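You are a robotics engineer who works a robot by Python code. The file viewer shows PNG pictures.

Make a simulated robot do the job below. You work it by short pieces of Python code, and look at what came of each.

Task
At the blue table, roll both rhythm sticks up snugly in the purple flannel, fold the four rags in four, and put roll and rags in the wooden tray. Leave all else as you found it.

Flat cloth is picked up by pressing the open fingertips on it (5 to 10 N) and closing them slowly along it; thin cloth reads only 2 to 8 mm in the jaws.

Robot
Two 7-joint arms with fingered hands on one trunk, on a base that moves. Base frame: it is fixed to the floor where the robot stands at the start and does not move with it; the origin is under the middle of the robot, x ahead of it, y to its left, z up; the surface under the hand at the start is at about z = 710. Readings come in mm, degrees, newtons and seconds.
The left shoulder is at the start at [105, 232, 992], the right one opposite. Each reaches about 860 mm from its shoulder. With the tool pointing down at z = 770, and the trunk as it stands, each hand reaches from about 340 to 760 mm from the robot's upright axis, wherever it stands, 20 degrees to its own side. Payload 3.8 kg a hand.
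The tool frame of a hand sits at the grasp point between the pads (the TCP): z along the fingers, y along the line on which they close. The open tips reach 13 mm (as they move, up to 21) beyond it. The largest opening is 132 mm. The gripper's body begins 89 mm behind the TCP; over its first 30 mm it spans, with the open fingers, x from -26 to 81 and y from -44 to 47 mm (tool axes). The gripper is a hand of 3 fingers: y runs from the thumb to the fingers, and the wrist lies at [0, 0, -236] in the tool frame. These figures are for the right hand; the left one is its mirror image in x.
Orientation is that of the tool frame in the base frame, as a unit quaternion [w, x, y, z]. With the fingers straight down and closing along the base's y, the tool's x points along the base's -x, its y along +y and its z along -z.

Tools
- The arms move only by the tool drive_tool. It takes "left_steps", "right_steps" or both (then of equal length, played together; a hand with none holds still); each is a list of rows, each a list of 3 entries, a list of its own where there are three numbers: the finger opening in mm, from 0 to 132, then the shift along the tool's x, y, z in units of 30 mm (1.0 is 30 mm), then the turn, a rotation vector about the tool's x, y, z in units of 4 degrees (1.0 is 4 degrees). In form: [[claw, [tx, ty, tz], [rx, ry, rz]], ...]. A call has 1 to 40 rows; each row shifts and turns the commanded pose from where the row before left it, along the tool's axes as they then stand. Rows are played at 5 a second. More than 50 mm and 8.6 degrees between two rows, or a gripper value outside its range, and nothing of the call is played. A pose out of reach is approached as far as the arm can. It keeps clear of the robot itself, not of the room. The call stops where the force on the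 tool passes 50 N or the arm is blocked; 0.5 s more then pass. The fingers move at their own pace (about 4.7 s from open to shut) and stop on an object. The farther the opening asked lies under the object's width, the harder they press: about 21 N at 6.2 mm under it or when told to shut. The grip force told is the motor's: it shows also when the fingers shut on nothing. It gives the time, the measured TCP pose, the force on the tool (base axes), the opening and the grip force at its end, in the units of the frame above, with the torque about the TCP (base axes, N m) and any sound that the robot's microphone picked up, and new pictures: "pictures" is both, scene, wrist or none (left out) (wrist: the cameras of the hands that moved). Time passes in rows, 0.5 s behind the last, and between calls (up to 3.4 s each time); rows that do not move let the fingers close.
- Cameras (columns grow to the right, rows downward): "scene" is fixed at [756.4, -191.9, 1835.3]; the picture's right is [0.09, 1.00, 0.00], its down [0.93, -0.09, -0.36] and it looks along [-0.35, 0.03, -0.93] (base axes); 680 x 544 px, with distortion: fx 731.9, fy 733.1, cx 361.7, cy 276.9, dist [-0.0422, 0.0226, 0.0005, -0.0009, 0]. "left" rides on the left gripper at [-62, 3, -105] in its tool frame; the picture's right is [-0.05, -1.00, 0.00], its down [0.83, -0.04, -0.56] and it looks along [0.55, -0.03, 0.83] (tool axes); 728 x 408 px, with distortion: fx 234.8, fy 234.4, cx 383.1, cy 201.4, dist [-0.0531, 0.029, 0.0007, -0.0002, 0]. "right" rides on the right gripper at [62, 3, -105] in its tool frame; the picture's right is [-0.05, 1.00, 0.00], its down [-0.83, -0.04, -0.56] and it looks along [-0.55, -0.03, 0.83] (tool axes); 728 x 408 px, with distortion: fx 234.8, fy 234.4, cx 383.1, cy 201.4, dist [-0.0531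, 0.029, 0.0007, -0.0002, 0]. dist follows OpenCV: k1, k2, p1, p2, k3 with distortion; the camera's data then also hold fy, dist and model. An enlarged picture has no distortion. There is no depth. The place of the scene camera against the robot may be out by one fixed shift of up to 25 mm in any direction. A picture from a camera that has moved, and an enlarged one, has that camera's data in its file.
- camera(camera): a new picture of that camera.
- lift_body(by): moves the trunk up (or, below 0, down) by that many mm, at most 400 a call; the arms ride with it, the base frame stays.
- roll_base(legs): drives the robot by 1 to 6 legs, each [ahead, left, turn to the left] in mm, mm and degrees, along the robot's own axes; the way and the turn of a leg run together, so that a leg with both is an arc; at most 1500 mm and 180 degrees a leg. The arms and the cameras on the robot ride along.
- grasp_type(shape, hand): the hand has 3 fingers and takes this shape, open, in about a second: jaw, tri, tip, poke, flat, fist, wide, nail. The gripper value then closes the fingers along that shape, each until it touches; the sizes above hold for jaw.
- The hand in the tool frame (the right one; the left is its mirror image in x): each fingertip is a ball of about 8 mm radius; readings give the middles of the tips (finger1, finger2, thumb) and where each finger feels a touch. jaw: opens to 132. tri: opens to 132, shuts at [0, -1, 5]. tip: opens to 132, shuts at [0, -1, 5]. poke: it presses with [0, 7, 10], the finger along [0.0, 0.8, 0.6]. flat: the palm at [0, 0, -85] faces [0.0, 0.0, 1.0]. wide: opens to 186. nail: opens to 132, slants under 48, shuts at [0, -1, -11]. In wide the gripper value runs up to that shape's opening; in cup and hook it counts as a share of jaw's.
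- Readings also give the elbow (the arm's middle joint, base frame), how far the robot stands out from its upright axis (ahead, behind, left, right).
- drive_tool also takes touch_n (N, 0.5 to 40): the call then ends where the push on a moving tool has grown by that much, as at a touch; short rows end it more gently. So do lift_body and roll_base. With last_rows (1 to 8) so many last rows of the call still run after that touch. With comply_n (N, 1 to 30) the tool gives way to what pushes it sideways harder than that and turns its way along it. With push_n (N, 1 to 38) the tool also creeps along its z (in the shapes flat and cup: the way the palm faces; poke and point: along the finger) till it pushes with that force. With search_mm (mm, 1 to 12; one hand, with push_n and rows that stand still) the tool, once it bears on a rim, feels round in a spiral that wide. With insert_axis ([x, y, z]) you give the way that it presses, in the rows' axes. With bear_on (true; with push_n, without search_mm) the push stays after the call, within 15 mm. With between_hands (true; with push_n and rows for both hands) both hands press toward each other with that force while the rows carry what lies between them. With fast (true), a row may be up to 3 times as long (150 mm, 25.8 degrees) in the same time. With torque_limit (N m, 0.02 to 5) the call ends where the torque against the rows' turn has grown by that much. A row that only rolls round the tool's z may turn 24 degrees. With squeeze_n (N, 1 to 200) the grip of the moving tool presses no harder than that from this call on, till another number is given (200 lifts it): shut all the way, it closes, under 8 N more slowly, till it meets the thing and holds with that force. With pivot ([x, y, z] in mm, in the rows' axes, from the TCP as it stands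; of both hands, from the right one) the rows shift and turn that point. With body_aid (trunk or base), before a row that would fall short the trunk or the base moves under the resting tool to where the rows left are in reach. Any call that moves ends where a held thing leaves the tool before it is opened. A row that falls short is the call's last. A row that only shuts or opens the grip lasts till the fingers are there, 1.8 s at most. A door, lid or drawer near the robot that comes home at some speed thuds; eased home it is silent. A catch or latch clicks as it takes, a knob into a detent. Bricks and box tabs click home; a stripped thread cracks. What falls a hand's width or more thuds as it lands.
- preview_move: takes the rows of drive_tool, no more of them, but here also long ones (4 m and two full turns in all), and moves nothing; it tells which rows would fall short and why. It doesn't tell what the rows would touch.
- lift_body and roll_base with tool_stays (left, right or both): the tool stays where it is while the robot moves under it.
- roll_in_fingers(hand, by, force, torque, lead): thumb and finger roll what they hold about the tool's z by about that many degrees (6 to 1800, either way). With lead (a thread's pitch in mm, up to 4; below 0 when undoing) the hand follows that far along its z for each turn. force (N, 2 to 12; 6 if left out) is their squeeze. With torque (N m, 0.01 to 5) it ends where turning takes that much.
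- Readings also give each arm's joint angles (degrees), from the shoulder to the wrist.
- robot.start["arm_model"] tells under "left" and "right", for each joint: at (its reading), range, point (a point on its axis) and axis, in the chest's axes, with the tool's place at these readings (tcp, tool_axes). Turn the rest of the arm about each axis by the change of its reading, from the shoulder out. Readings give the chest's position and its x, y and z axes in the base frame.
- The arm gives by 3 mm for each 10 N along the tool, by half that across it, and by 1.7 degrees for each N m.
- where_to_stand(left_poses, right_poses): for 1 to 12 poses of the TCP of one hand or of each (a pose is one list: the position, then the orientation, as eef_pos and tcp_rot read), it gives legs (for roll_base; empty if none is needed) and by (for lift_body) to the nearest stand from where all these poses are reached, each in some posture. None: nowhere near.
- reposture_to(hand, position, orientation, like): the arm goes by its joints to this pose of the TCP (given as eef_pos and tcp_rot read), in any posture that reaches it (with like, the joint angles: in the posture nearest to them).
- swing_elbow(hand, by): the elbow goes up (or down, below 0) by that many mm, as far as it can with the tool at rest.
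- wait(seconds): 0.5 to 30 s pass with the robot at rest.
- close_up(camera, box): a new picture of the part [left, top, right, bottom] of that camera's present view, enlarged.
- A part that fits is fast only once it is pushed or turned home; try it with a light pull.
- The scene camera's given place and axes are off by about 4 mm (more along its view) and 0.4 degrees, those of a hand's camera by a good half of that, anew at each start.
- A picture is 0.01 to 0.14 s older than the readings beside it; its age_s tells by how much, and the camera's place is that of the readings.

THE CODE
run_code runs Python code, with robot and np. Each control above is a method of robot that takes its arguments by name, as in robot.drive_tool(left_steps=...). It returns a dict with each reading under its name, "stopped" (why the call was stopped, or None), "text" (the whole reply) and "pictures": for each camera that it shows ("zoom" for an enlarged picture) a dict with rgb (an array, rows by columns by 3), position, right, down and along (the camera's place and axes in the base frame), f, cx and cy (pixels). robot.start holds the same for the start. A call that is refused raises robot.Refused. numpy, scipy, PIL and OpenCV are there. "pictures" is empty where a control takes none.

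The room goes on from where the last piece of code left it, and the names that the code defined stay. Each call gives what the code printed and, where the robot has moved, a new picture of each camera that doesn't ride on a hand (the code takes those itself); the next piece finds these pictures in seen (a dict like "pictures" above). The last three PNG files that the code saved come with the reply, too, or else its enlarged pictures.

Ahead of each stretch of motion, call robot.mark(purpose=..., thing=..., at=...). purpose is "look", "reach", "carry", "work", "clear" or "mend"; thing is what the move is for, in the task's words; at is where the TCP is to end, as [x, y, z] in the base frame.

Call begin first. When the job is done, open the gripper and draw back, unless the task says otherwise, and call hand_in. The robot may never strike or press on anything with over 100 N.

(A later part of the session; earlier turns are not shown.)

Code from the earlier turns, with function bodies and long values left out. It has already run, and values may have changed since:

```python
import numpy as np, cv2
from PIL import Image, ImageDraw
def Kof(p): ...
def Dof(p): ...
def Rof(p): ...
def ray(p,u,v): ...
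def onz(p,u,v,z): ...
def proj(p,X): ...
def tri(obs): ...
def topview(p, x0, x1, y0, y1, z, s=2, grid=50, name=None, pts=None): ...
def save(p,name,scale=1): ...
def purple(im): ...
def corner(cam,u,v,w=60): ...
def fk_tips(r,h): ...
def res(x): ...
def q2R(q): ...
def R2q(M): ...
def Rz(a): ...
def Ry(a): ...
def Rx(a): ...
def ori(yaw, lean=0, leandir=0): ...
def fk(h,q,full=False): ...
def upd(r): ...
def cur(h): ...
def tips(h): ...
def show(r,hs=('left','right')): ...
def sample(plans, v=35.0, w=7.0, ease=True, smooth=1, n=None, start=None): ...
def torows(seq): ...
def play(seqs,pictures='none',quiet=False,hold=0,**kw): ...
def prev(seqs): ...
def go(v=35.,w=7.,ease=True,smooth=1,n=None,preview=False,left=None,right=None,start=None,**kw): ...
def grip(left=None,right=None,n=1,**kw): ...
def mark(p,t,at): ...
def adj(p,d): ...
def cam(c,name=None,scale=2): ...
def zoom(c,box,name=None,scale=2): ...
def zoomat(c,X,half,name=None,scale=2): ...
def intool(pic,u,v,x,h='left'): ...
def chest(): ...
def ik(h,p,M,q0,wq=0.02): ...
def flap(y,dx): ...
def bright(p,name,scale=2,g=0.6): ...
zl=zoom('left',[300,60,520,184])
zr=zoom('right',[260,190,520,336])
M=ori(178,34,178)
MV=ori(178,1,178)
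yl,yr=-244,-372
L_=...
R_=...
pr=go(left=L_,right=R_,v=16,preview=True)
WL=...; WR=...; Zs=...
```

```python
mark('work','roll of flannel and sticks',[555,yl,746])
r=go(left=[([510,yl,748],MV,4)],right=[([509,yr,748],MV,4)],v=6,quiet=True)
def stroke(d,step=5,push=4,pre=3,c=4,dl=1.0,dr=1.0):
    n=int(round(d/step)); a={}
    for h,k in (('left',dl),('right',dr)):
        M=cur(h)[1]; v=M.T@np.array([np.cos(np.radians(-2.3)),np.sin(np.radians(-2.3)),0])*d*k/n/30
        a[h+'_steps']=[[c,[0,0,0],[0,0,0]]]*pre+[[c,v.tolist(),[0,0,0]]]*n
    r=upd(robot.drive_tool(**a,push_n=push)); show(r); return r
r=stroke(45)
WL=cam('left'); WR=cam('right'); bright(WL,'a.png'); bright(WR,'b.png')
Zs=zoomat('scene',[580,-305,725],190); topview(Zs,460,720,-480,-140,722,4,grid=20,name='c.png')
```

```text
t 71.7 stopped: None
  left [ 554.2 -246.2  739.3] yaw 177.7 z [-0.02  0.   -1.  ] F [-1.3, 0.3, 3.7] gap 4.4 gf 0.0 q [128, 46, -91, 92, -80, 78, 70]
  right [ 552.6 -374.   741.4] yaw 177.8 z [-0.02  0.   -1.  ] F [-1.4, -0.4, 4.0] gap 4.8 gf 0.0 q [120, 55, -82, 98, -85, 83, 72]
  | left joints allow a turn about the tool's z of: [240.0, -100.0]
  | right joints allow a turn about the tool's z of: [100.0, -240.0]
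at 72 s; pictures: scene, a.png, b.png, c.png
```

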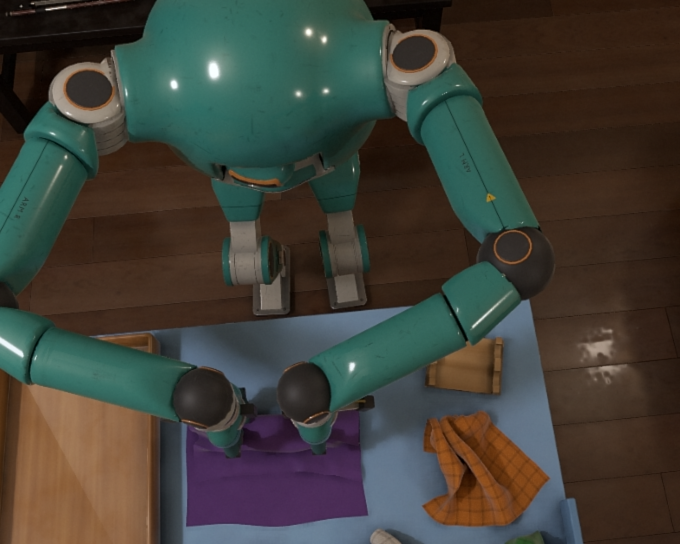

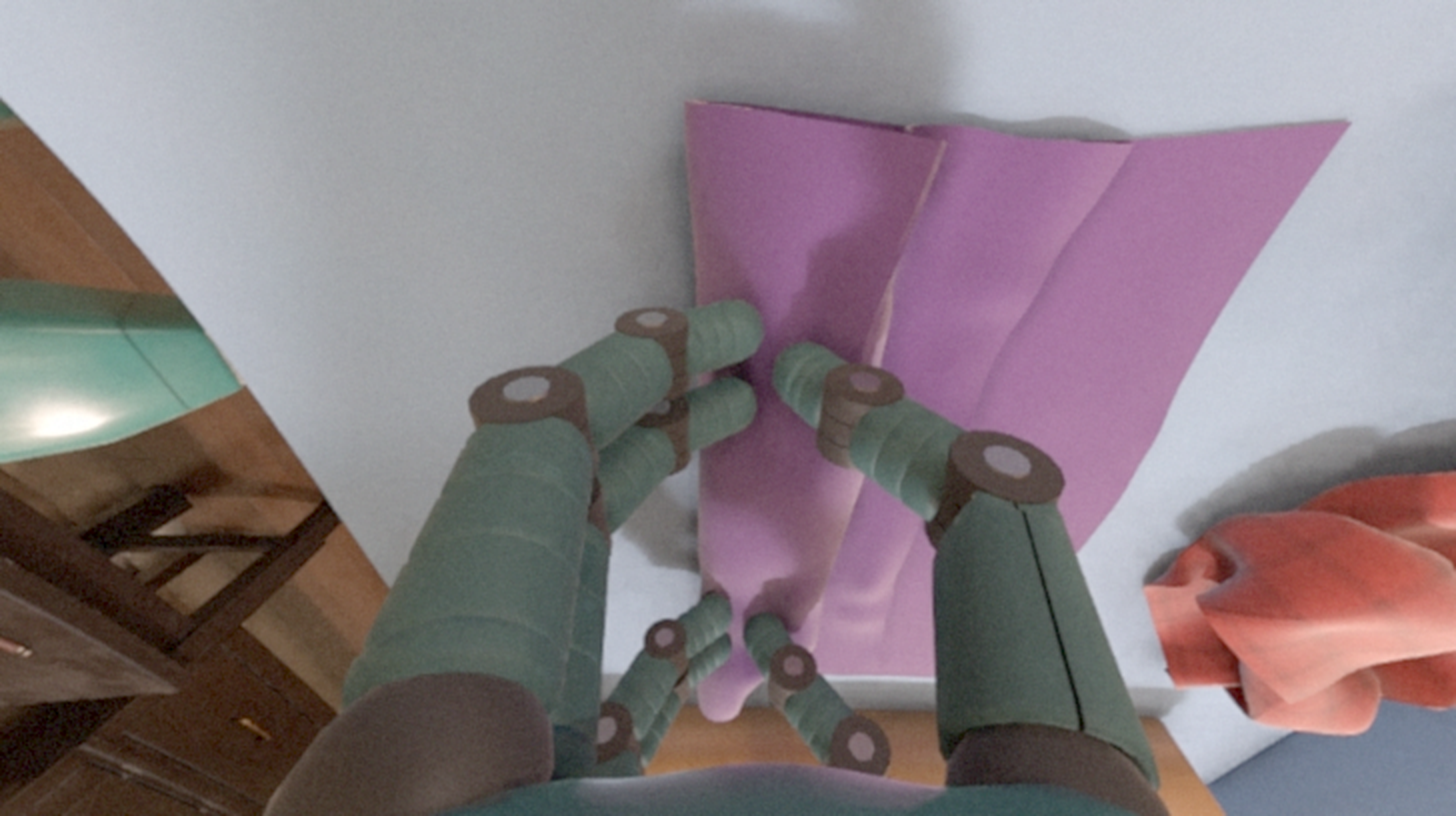

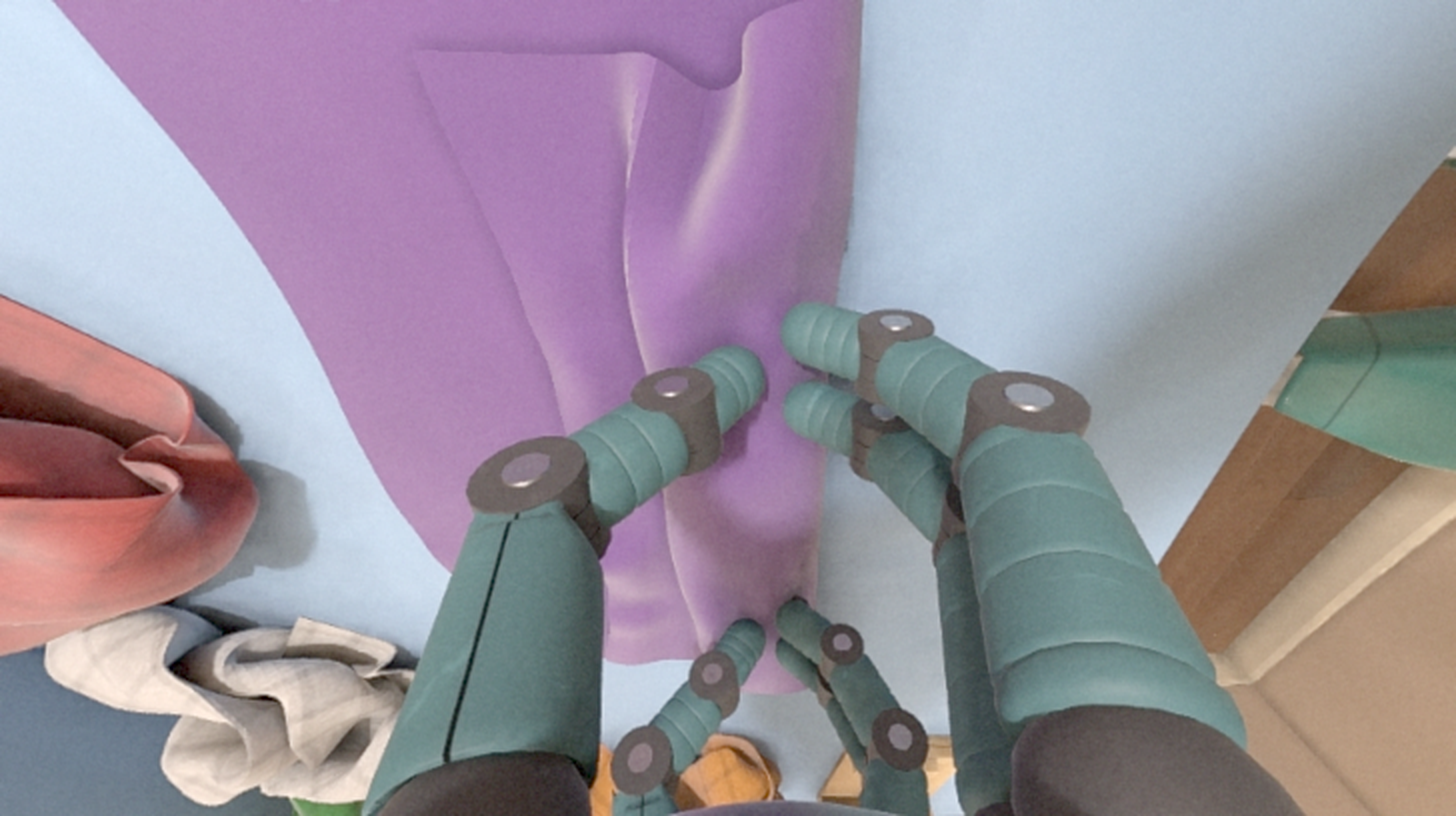

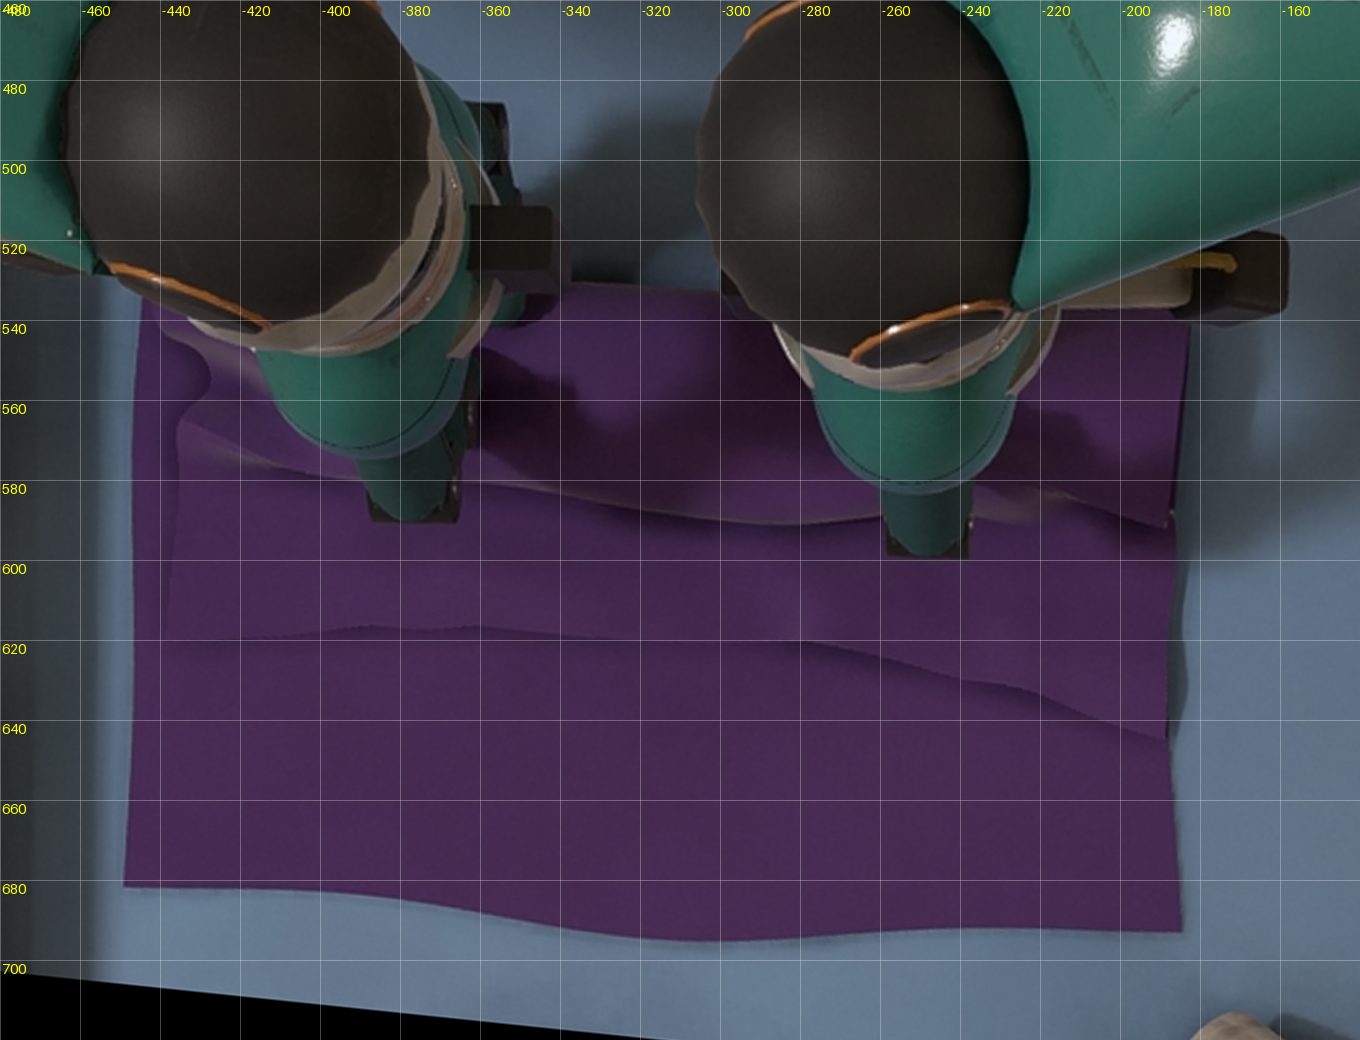

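```python
ML=ori(87.7); MR=ori(267.7)
mark('mend','roll of flannel and sticks',[583,-246,748])
L_=[([555,-246,752],None,4,8),([570,-246,758],ori(133),4),([583,-246,754],ML,4)]
R_=[([553,-374,753],None,4,8),([568,-374,758],ori(223),4),([581,-374,755],MR,4)]
pr=go(left=L_,right=R_,v=16,w=8.4,preview=True)
if 'every row' in pr['text']:
    r=go(left=L_,right=R_,v=16,w=8.4)
    WL=cam('left'); WR=cam('right'); bright(WL,'a.png'); bright(WR,'b.png')
    Zs=zoomat('scene',[580,-305,725],190); topview(Zs,460,720,-480,-140,722,4,grid=20,name='c.png')
```

```text
preview: every row is in reach
left fingertips at the last pose, as now bent (base frame): [[596.0, -237.0, 748.0], [572.0, -235.0, 747.0], [583.0, -256.0, 749.0]]
right fingertips at the last pose, as now bent (base frame): [[594.0, -385.0, 748.0], [570.0, -384.0, 749.0], [582.0, -363.0, 750.0]]
t 75.2 stopped: None
  left [ 583.9 -245.2  752.1] yaw 87.9 z [ 0.   -0.01 -1.  ] F [0.0, -0.1, 0.2] gap 3.8 gf 0.1 q [125, 45, -85, 86, -83, 82, -24]
  right [ 582.7 -374.4  753.6] yaw -92.3 z [-0. -0. -1.] F [-0.1, -0.4, 0.0] gap 3.1 gf 0.1 q [119, 53, -78, 92, -86, 86, -22]
  | left joints allow a turn about the tool's z of: [140.0, -200.0]
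  | right joints allow a turn about the tool's z of: [190.0, -150.0]
  err left [ 0.9  0.8 -1.9] 0.6
  err right [ 1.7 -0.4 -1.4] 0.1
at 75 s; pictures: scene, a.png, b.png, c.png
```

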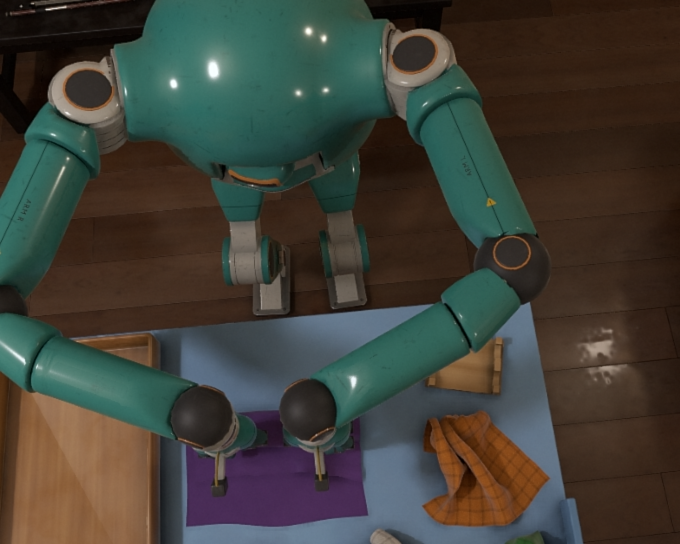

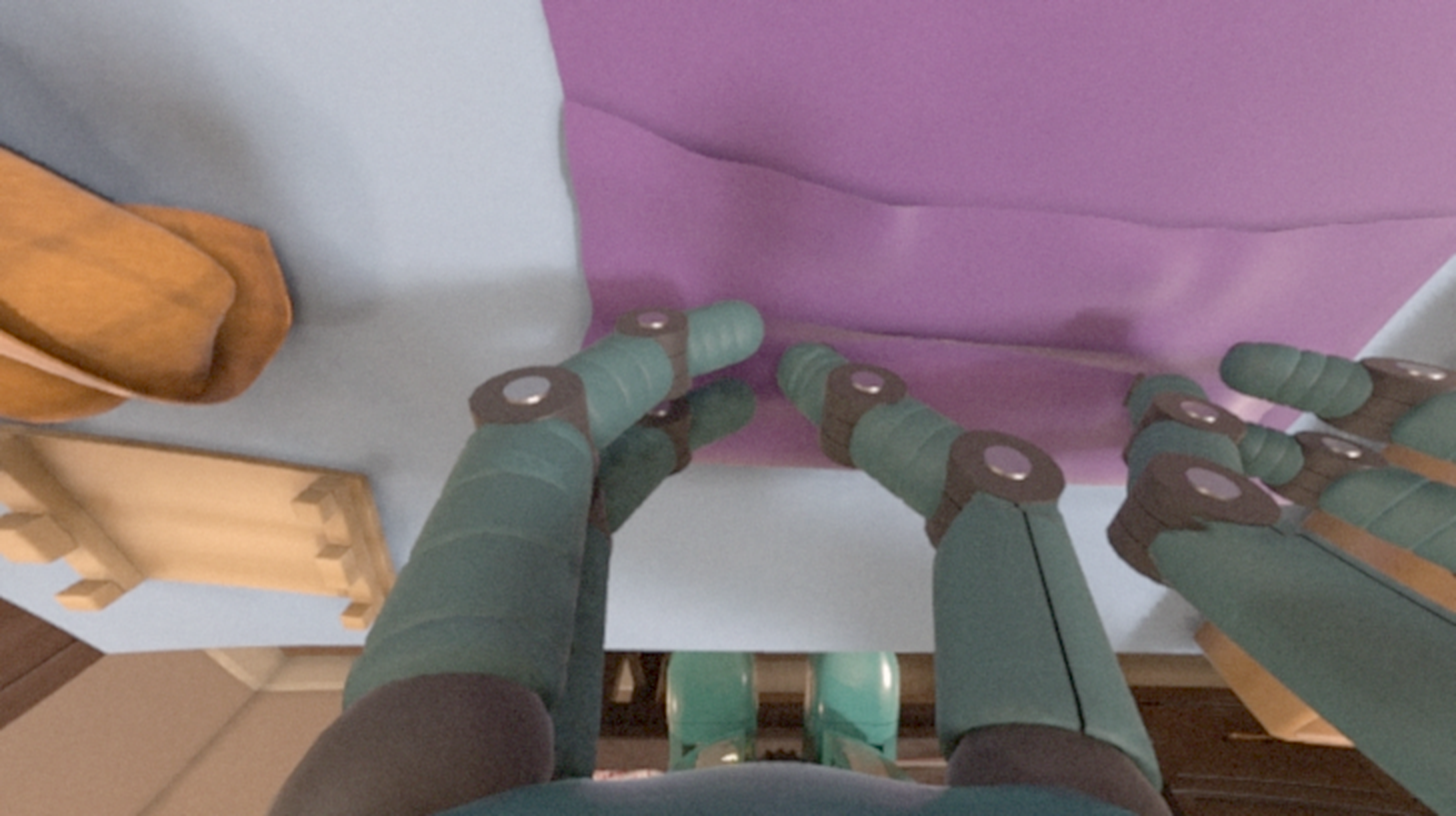

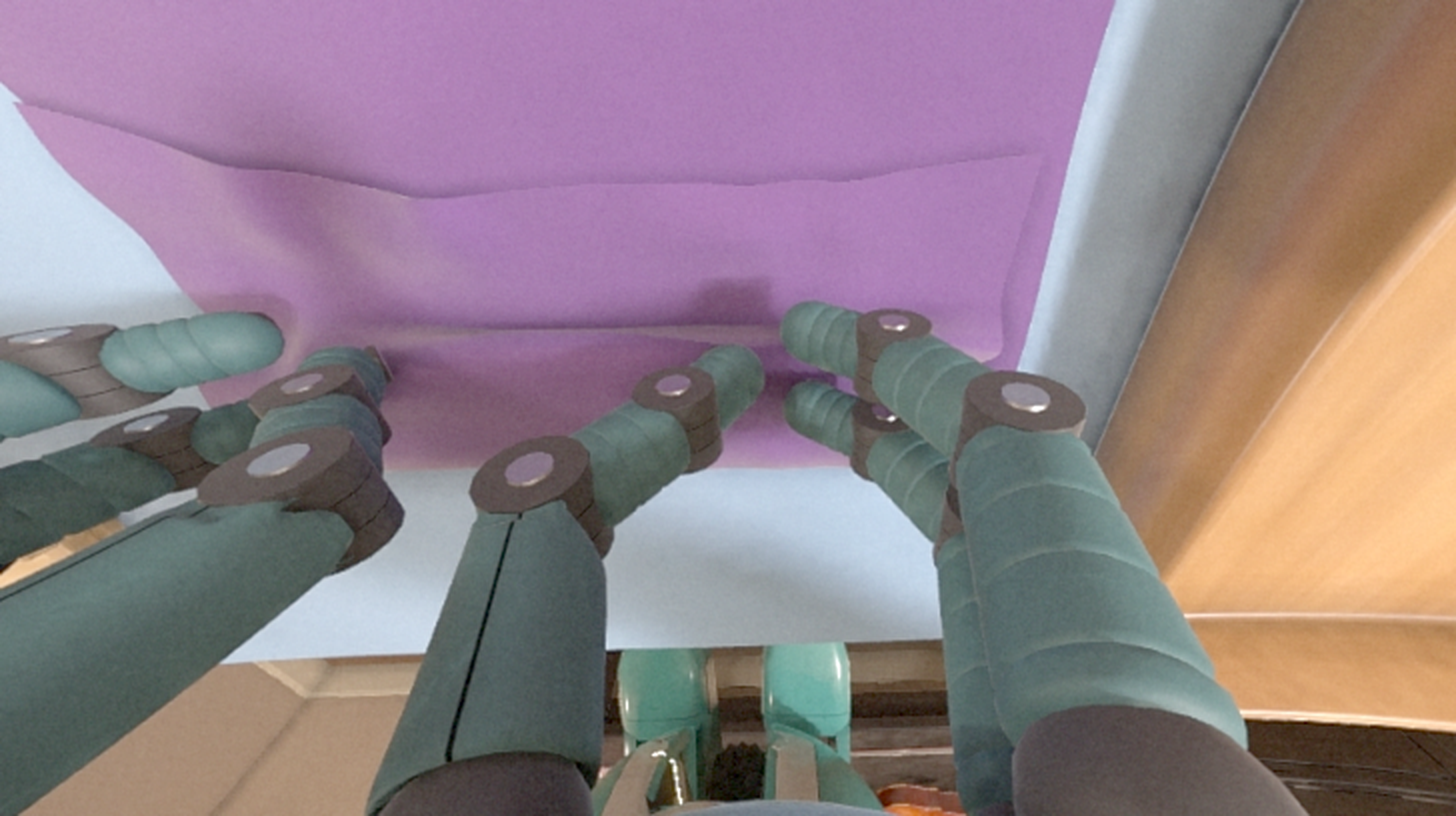

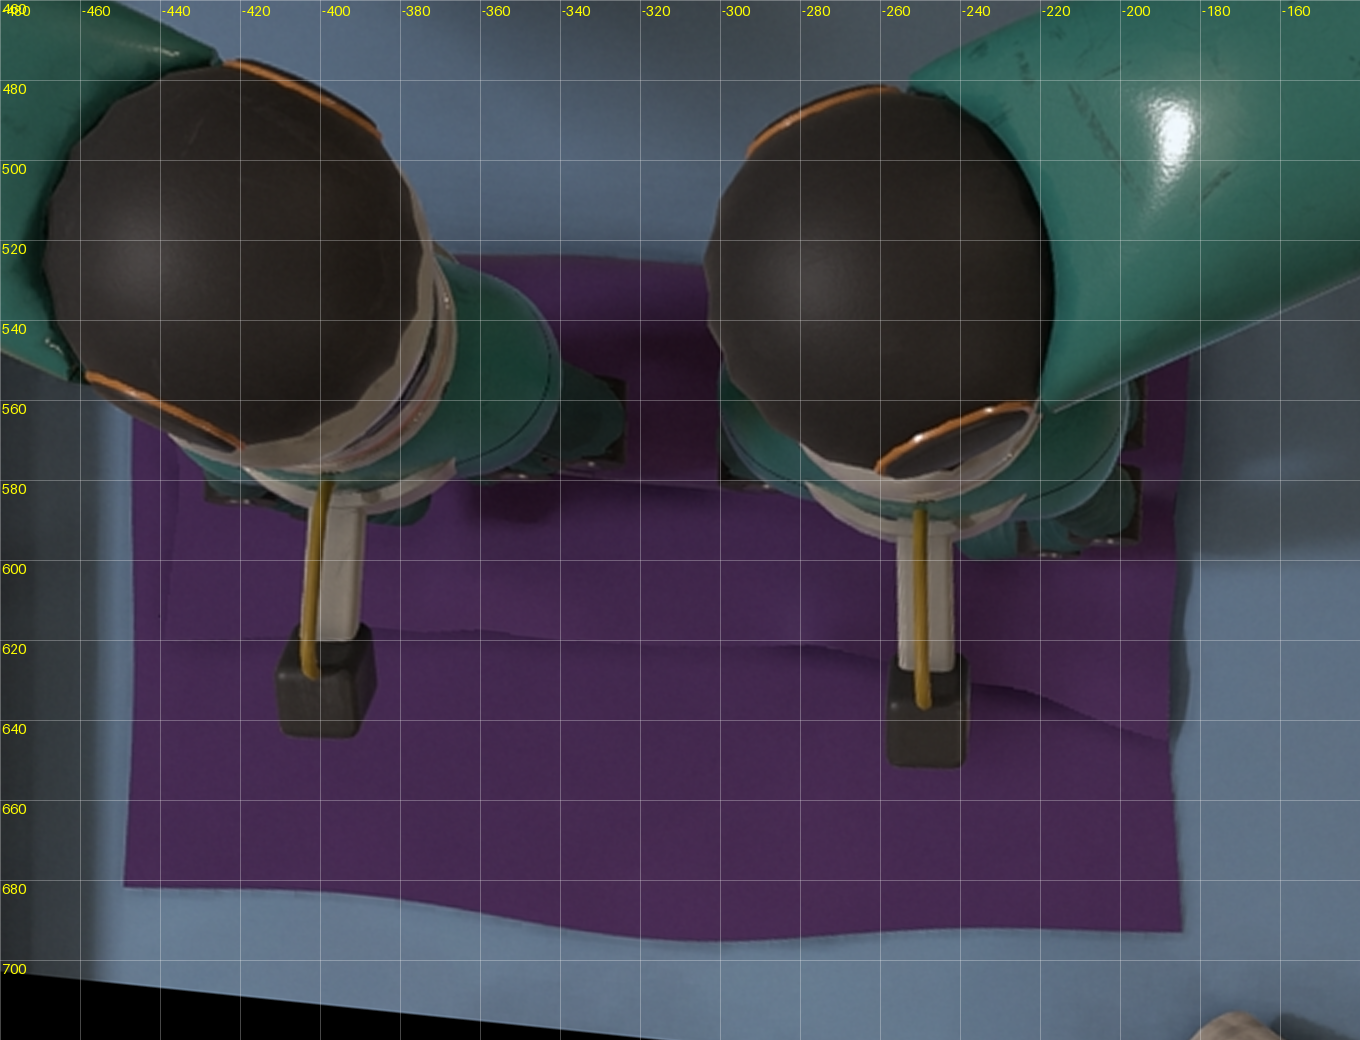

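```python
mark('mend','roll of flannel and sticks',[525,-243,746])
r=go(left=[([581,-245,747],ML,4)],right=[([579,-374,748],MR,4)],v=6,quiet=True)
r=stroke(-55,step=-5,push=3.5,pre=2)
WL=cam('left'); WR=cam('right'); bright(WL,'a.png'); bright(WR,'b.png')
Zs=zoomat('scene',[580,-305,725],190); topview(Zs,460,720,-480,-140,722,4,grid=20,name='c.png')
```

```text
t 79.1 stopped: None
  left [ 525.9 -242.7  744. ] yaw 87.9 z [ 0.01 -0.   -1.  ] F [0.6, -0.7, 2.4] gap 3.5 gf 0.0 q [124, 49, -86, 101, -85, 81, -13]
  right [ 523.4 -370.8  745.7] yaw -92.4 z [ 0.  0. -1.] F [-0.5, 0.4, 4.0] gap 3.8 gf 0.0 q [117, 57, -78, 106, -88, 85, -12]
  | left joints allow a turn about the tool's z of: [150.0, -210.0]
  | right joints allow a turn about the tool's z of: [180.0, -160.0]
at 79 s; pictures: scene, a.png, b.png, c.png
```

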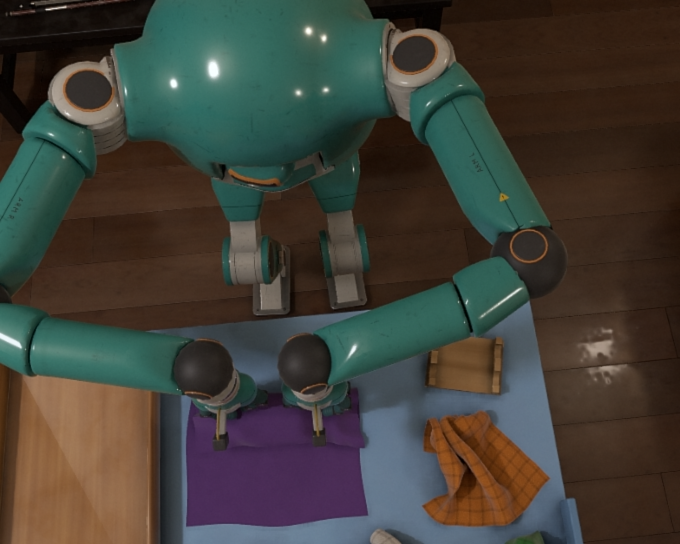

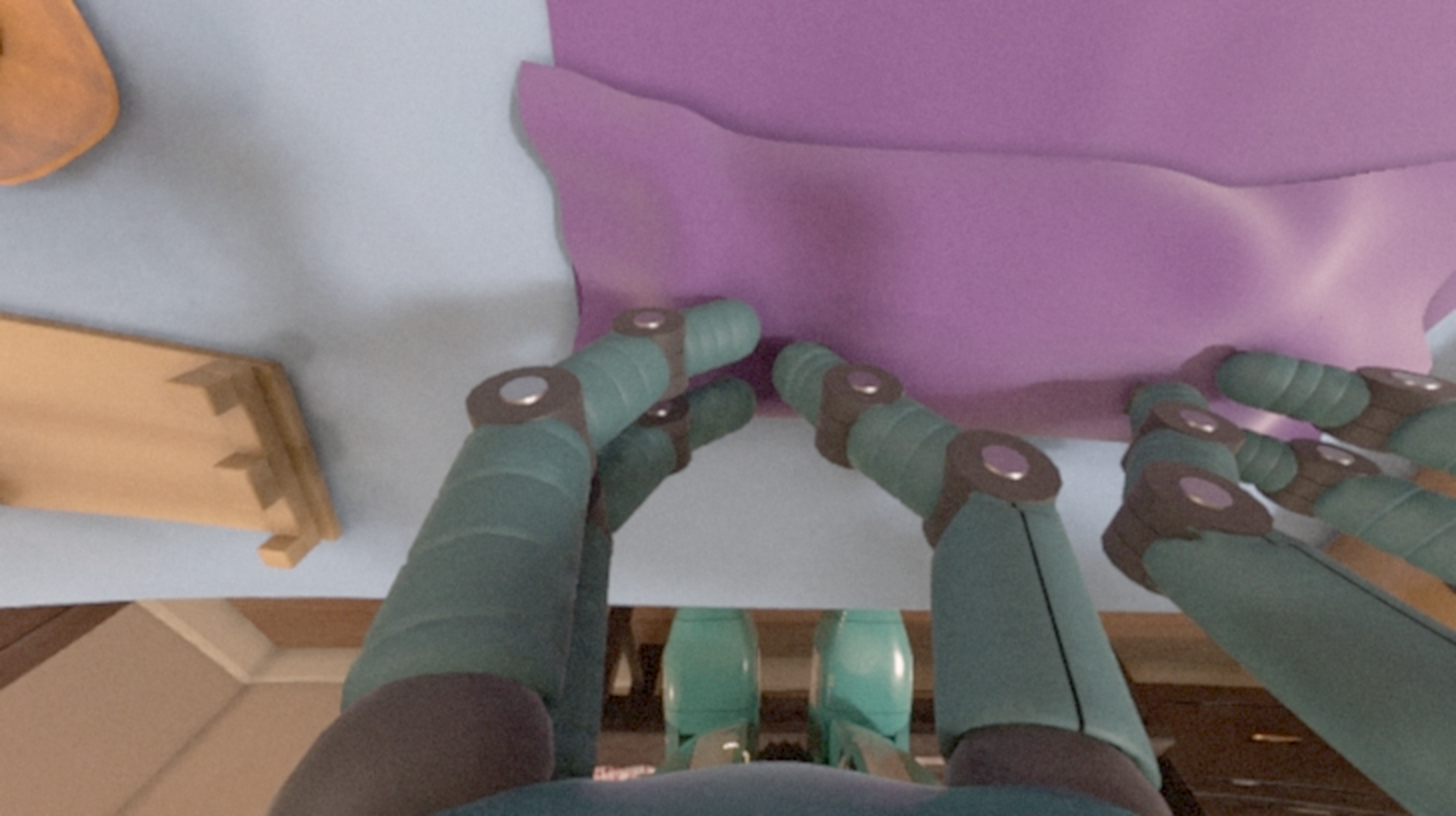

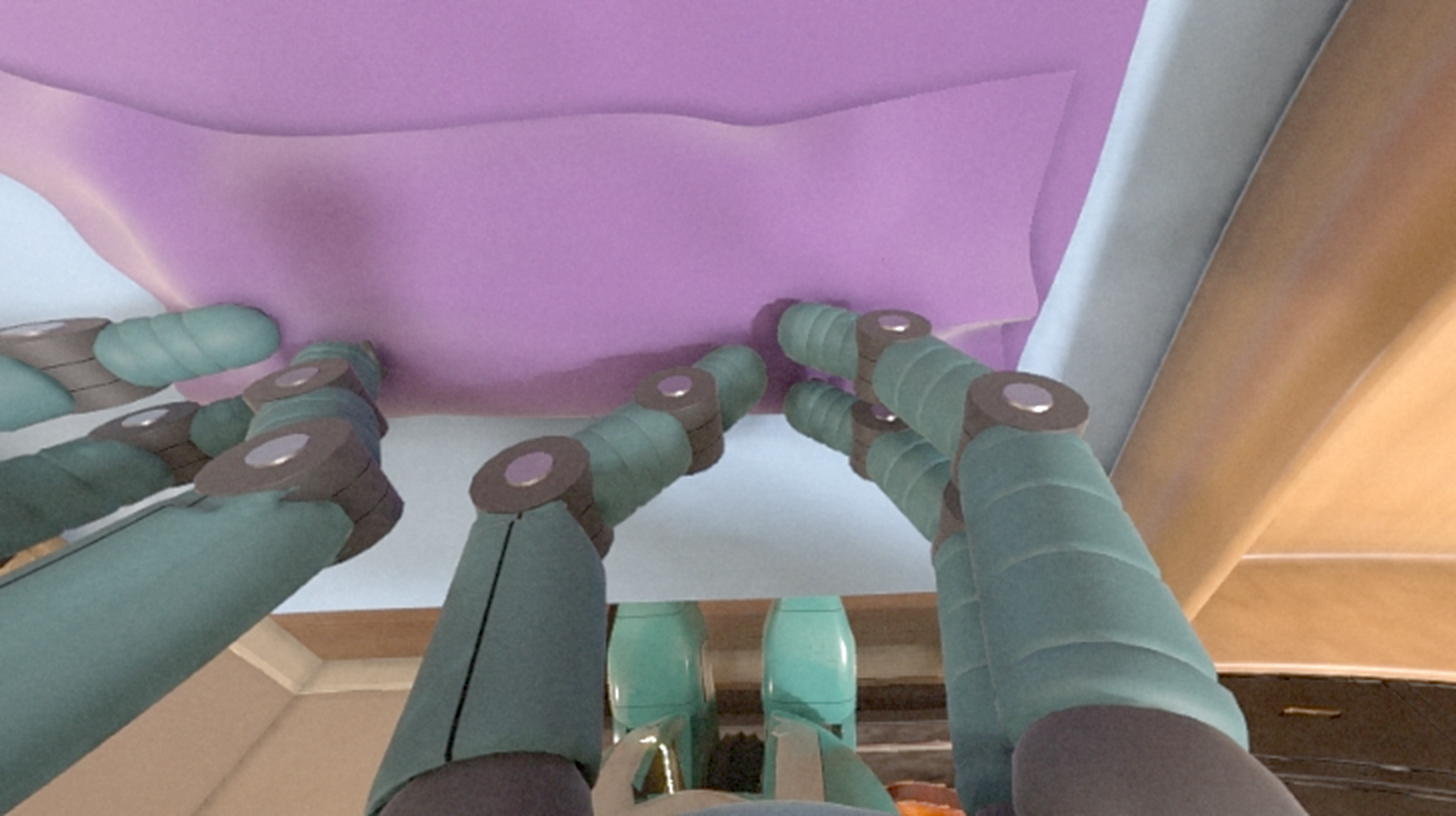

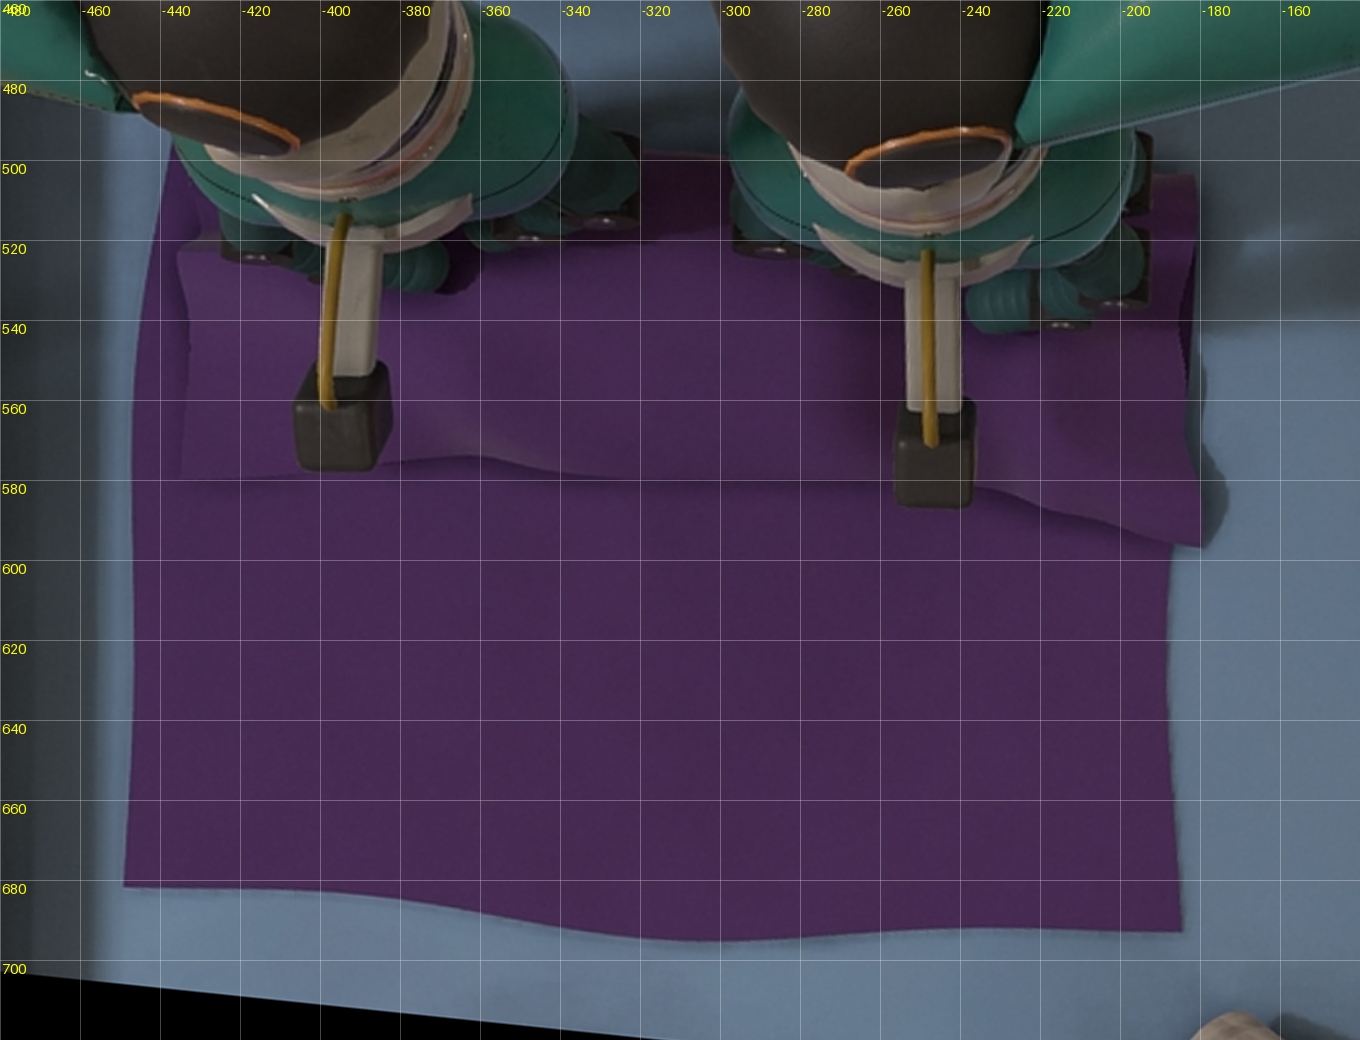

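```python
mark('mend','roll of flannel and sticks',[517,-243,746])
r=go(left=[([526,-242.7,752],ML,4),([499,-242,752],ML,4),([499,-242,746.5],ML,4)],right=[([523.4,-371,753],MR,4),([497,-370,753],MR,4),([497,-370,747.5],MR,4)],v=9,quiet=True)
r=stroke(20,step=5,push=3.5,pre=2)
Zs=zoomat('scene',[580,-305,725],190); topview(Zs,460,720,-480,-140,722,4,grid=20,name='c.png')
WL=cam('left'); WR=cam('right'); bright(WL,'a.png'); bright(WR,'b.png')
```

```text
t 82.3 stopped: None
  left [ 519.2 -243.3  737.4] yaw 87.5 z [-0.01  0.   -1.  ] F [0.0, 0.1, 0.2] gap 4.4 gf 0.1 q [123, 49, -85, 102, -85, 81, -13]
  right [ 517.2 -372.   736.9] yaw -92.4 z [ 0. -0. -1.] F [-0.6, -0.1, 0.0] gap 4.4 gf 0.1 q [116, 57, -78, 108, -89, 85, -10]
  | left joints allow a turn about the tool's z of: [160.0, -180.0]
  | right joints allow a turn about the tool's z of: [180.0, -160.0]
at 82 s; pictures: scene, c.png, a.png, b.png
```

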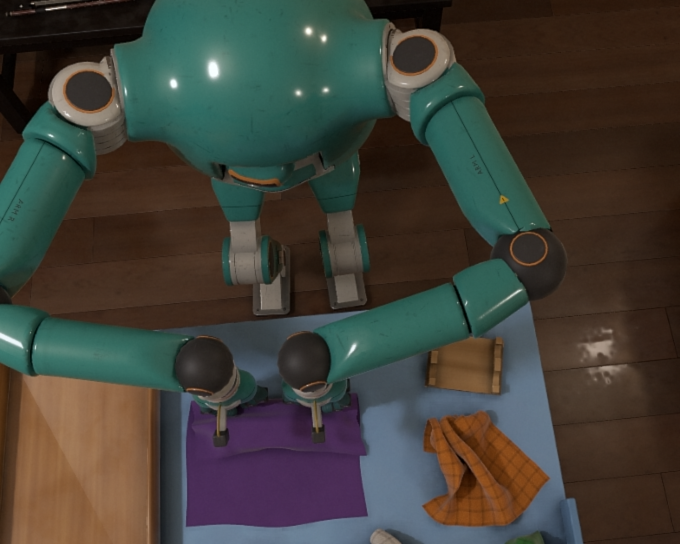

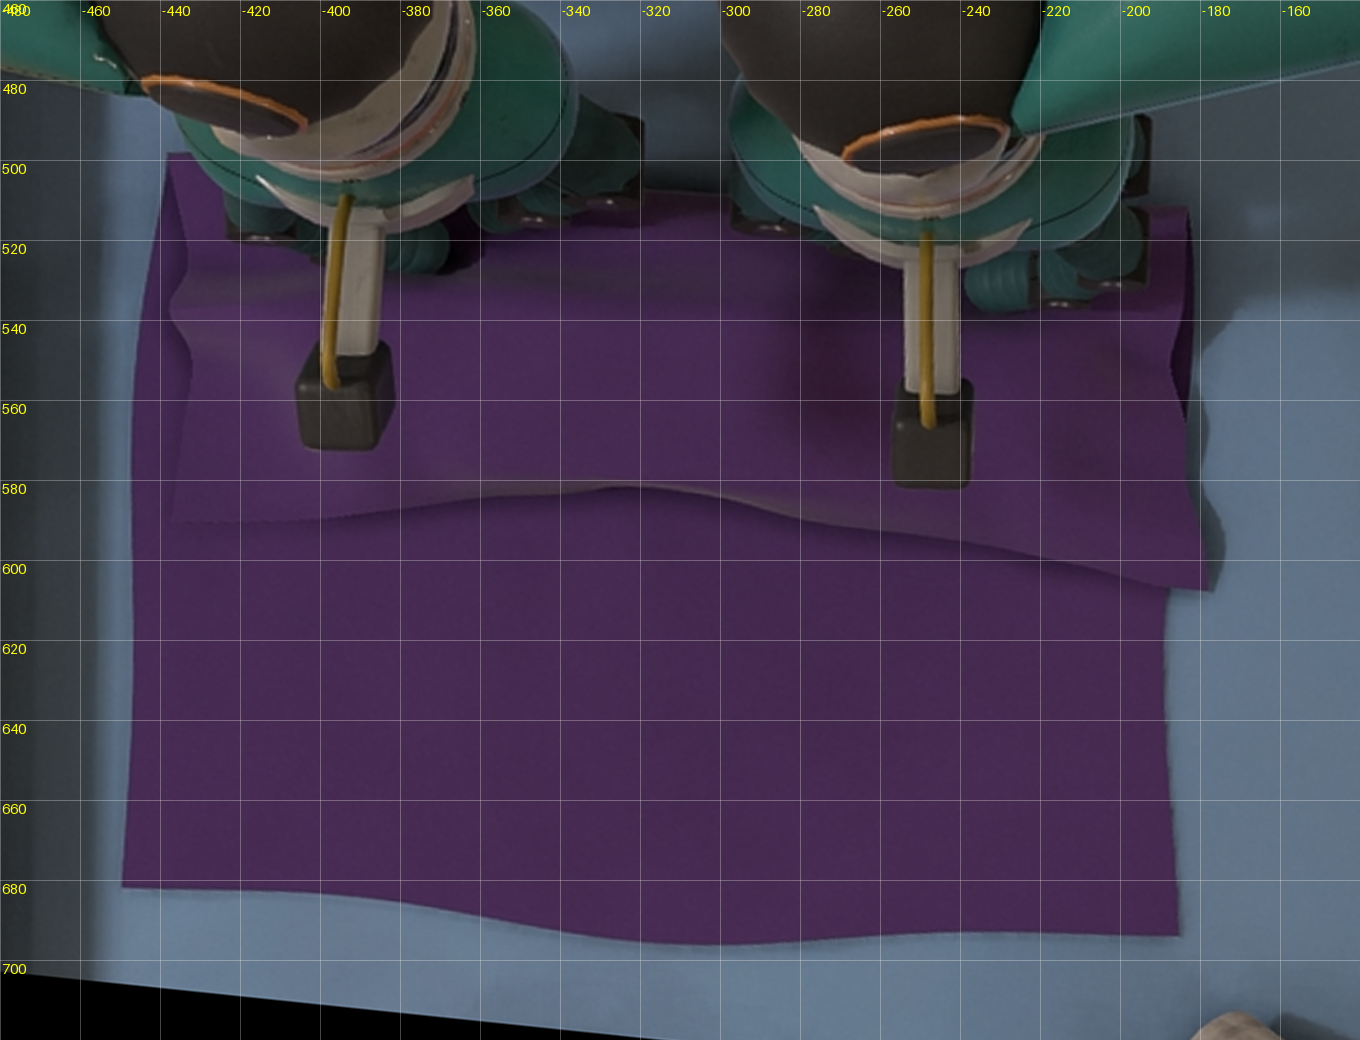

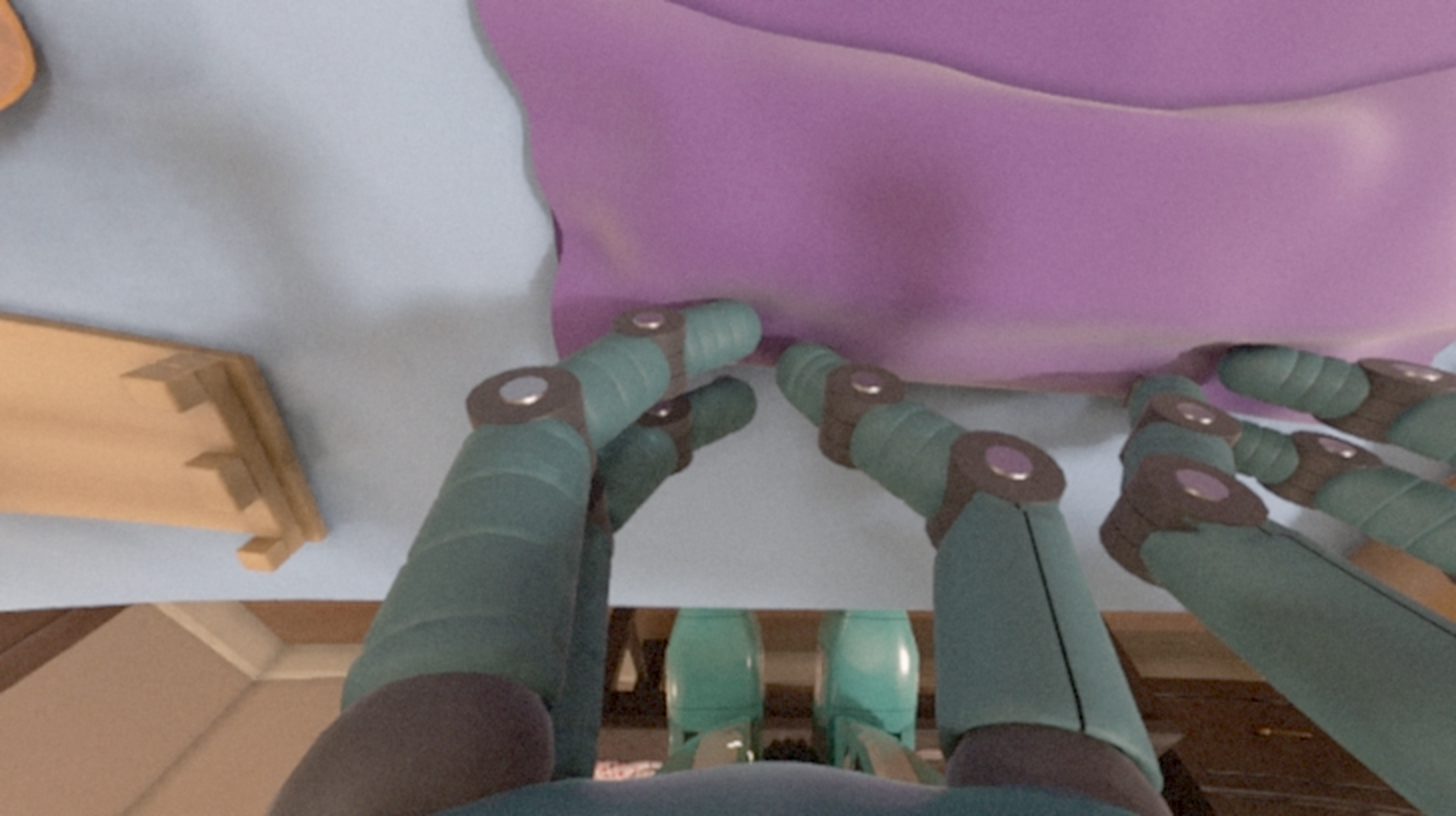

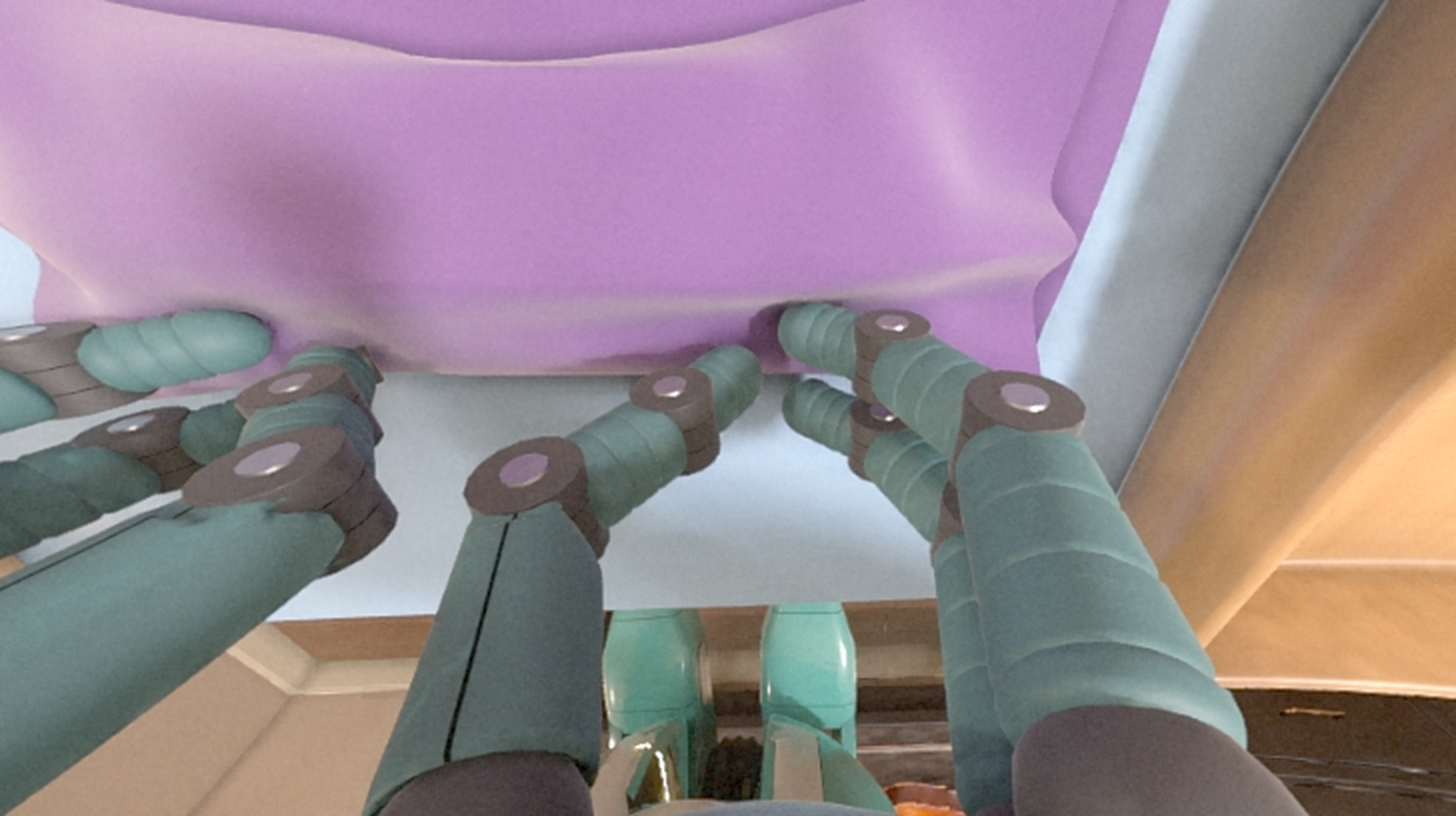

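```python
def contrast(im,lo=2,hi=98,mask=None):
    g=cv2.GaussianBlur(im.astype(np.float32).mean(2),(0,0),1.5); m=purple(im) if mask is None else mask
    a,b=np.percentile(g[m],[lo,hi]); return (np.clip((g-a)/(b-a),0,1)*255).astype(np.uint8)
zr=zoom('right',[170,0,570,225]); zl=zoom('left',[220,0,620,225])
for z,n in ((zr,'a.png'),(zl,'b.png')):
    t=topview(z,490,610,-460,-160,730,4.5); q={'rgb':t}; c=contrast(t); I=Image.fromarray(np.dstack([c]*3)); D_=ImageDraw.Draw(I)
    for x in range(500,610,10): D_.text((2,(x-490)*4.5-7),str(x),fill=(255,255,0),font_size=14); D_.line([(30,(x-490)*4.5),(45,(x-490)*4.5)],fill=(255,255,0))
    for y in range(-440,-160,20): D_.text(((y+460)*4.5,2),str(y),fill=(255,255,0),font_size=14)
    I.save(n)
t=topview(Zs,490,610,-460,-160,730,4.5); Image.fromarray(contrast(t)).save('c.png')
```

```text
at 82 s; pictures: a.png, b.png, c.png
```

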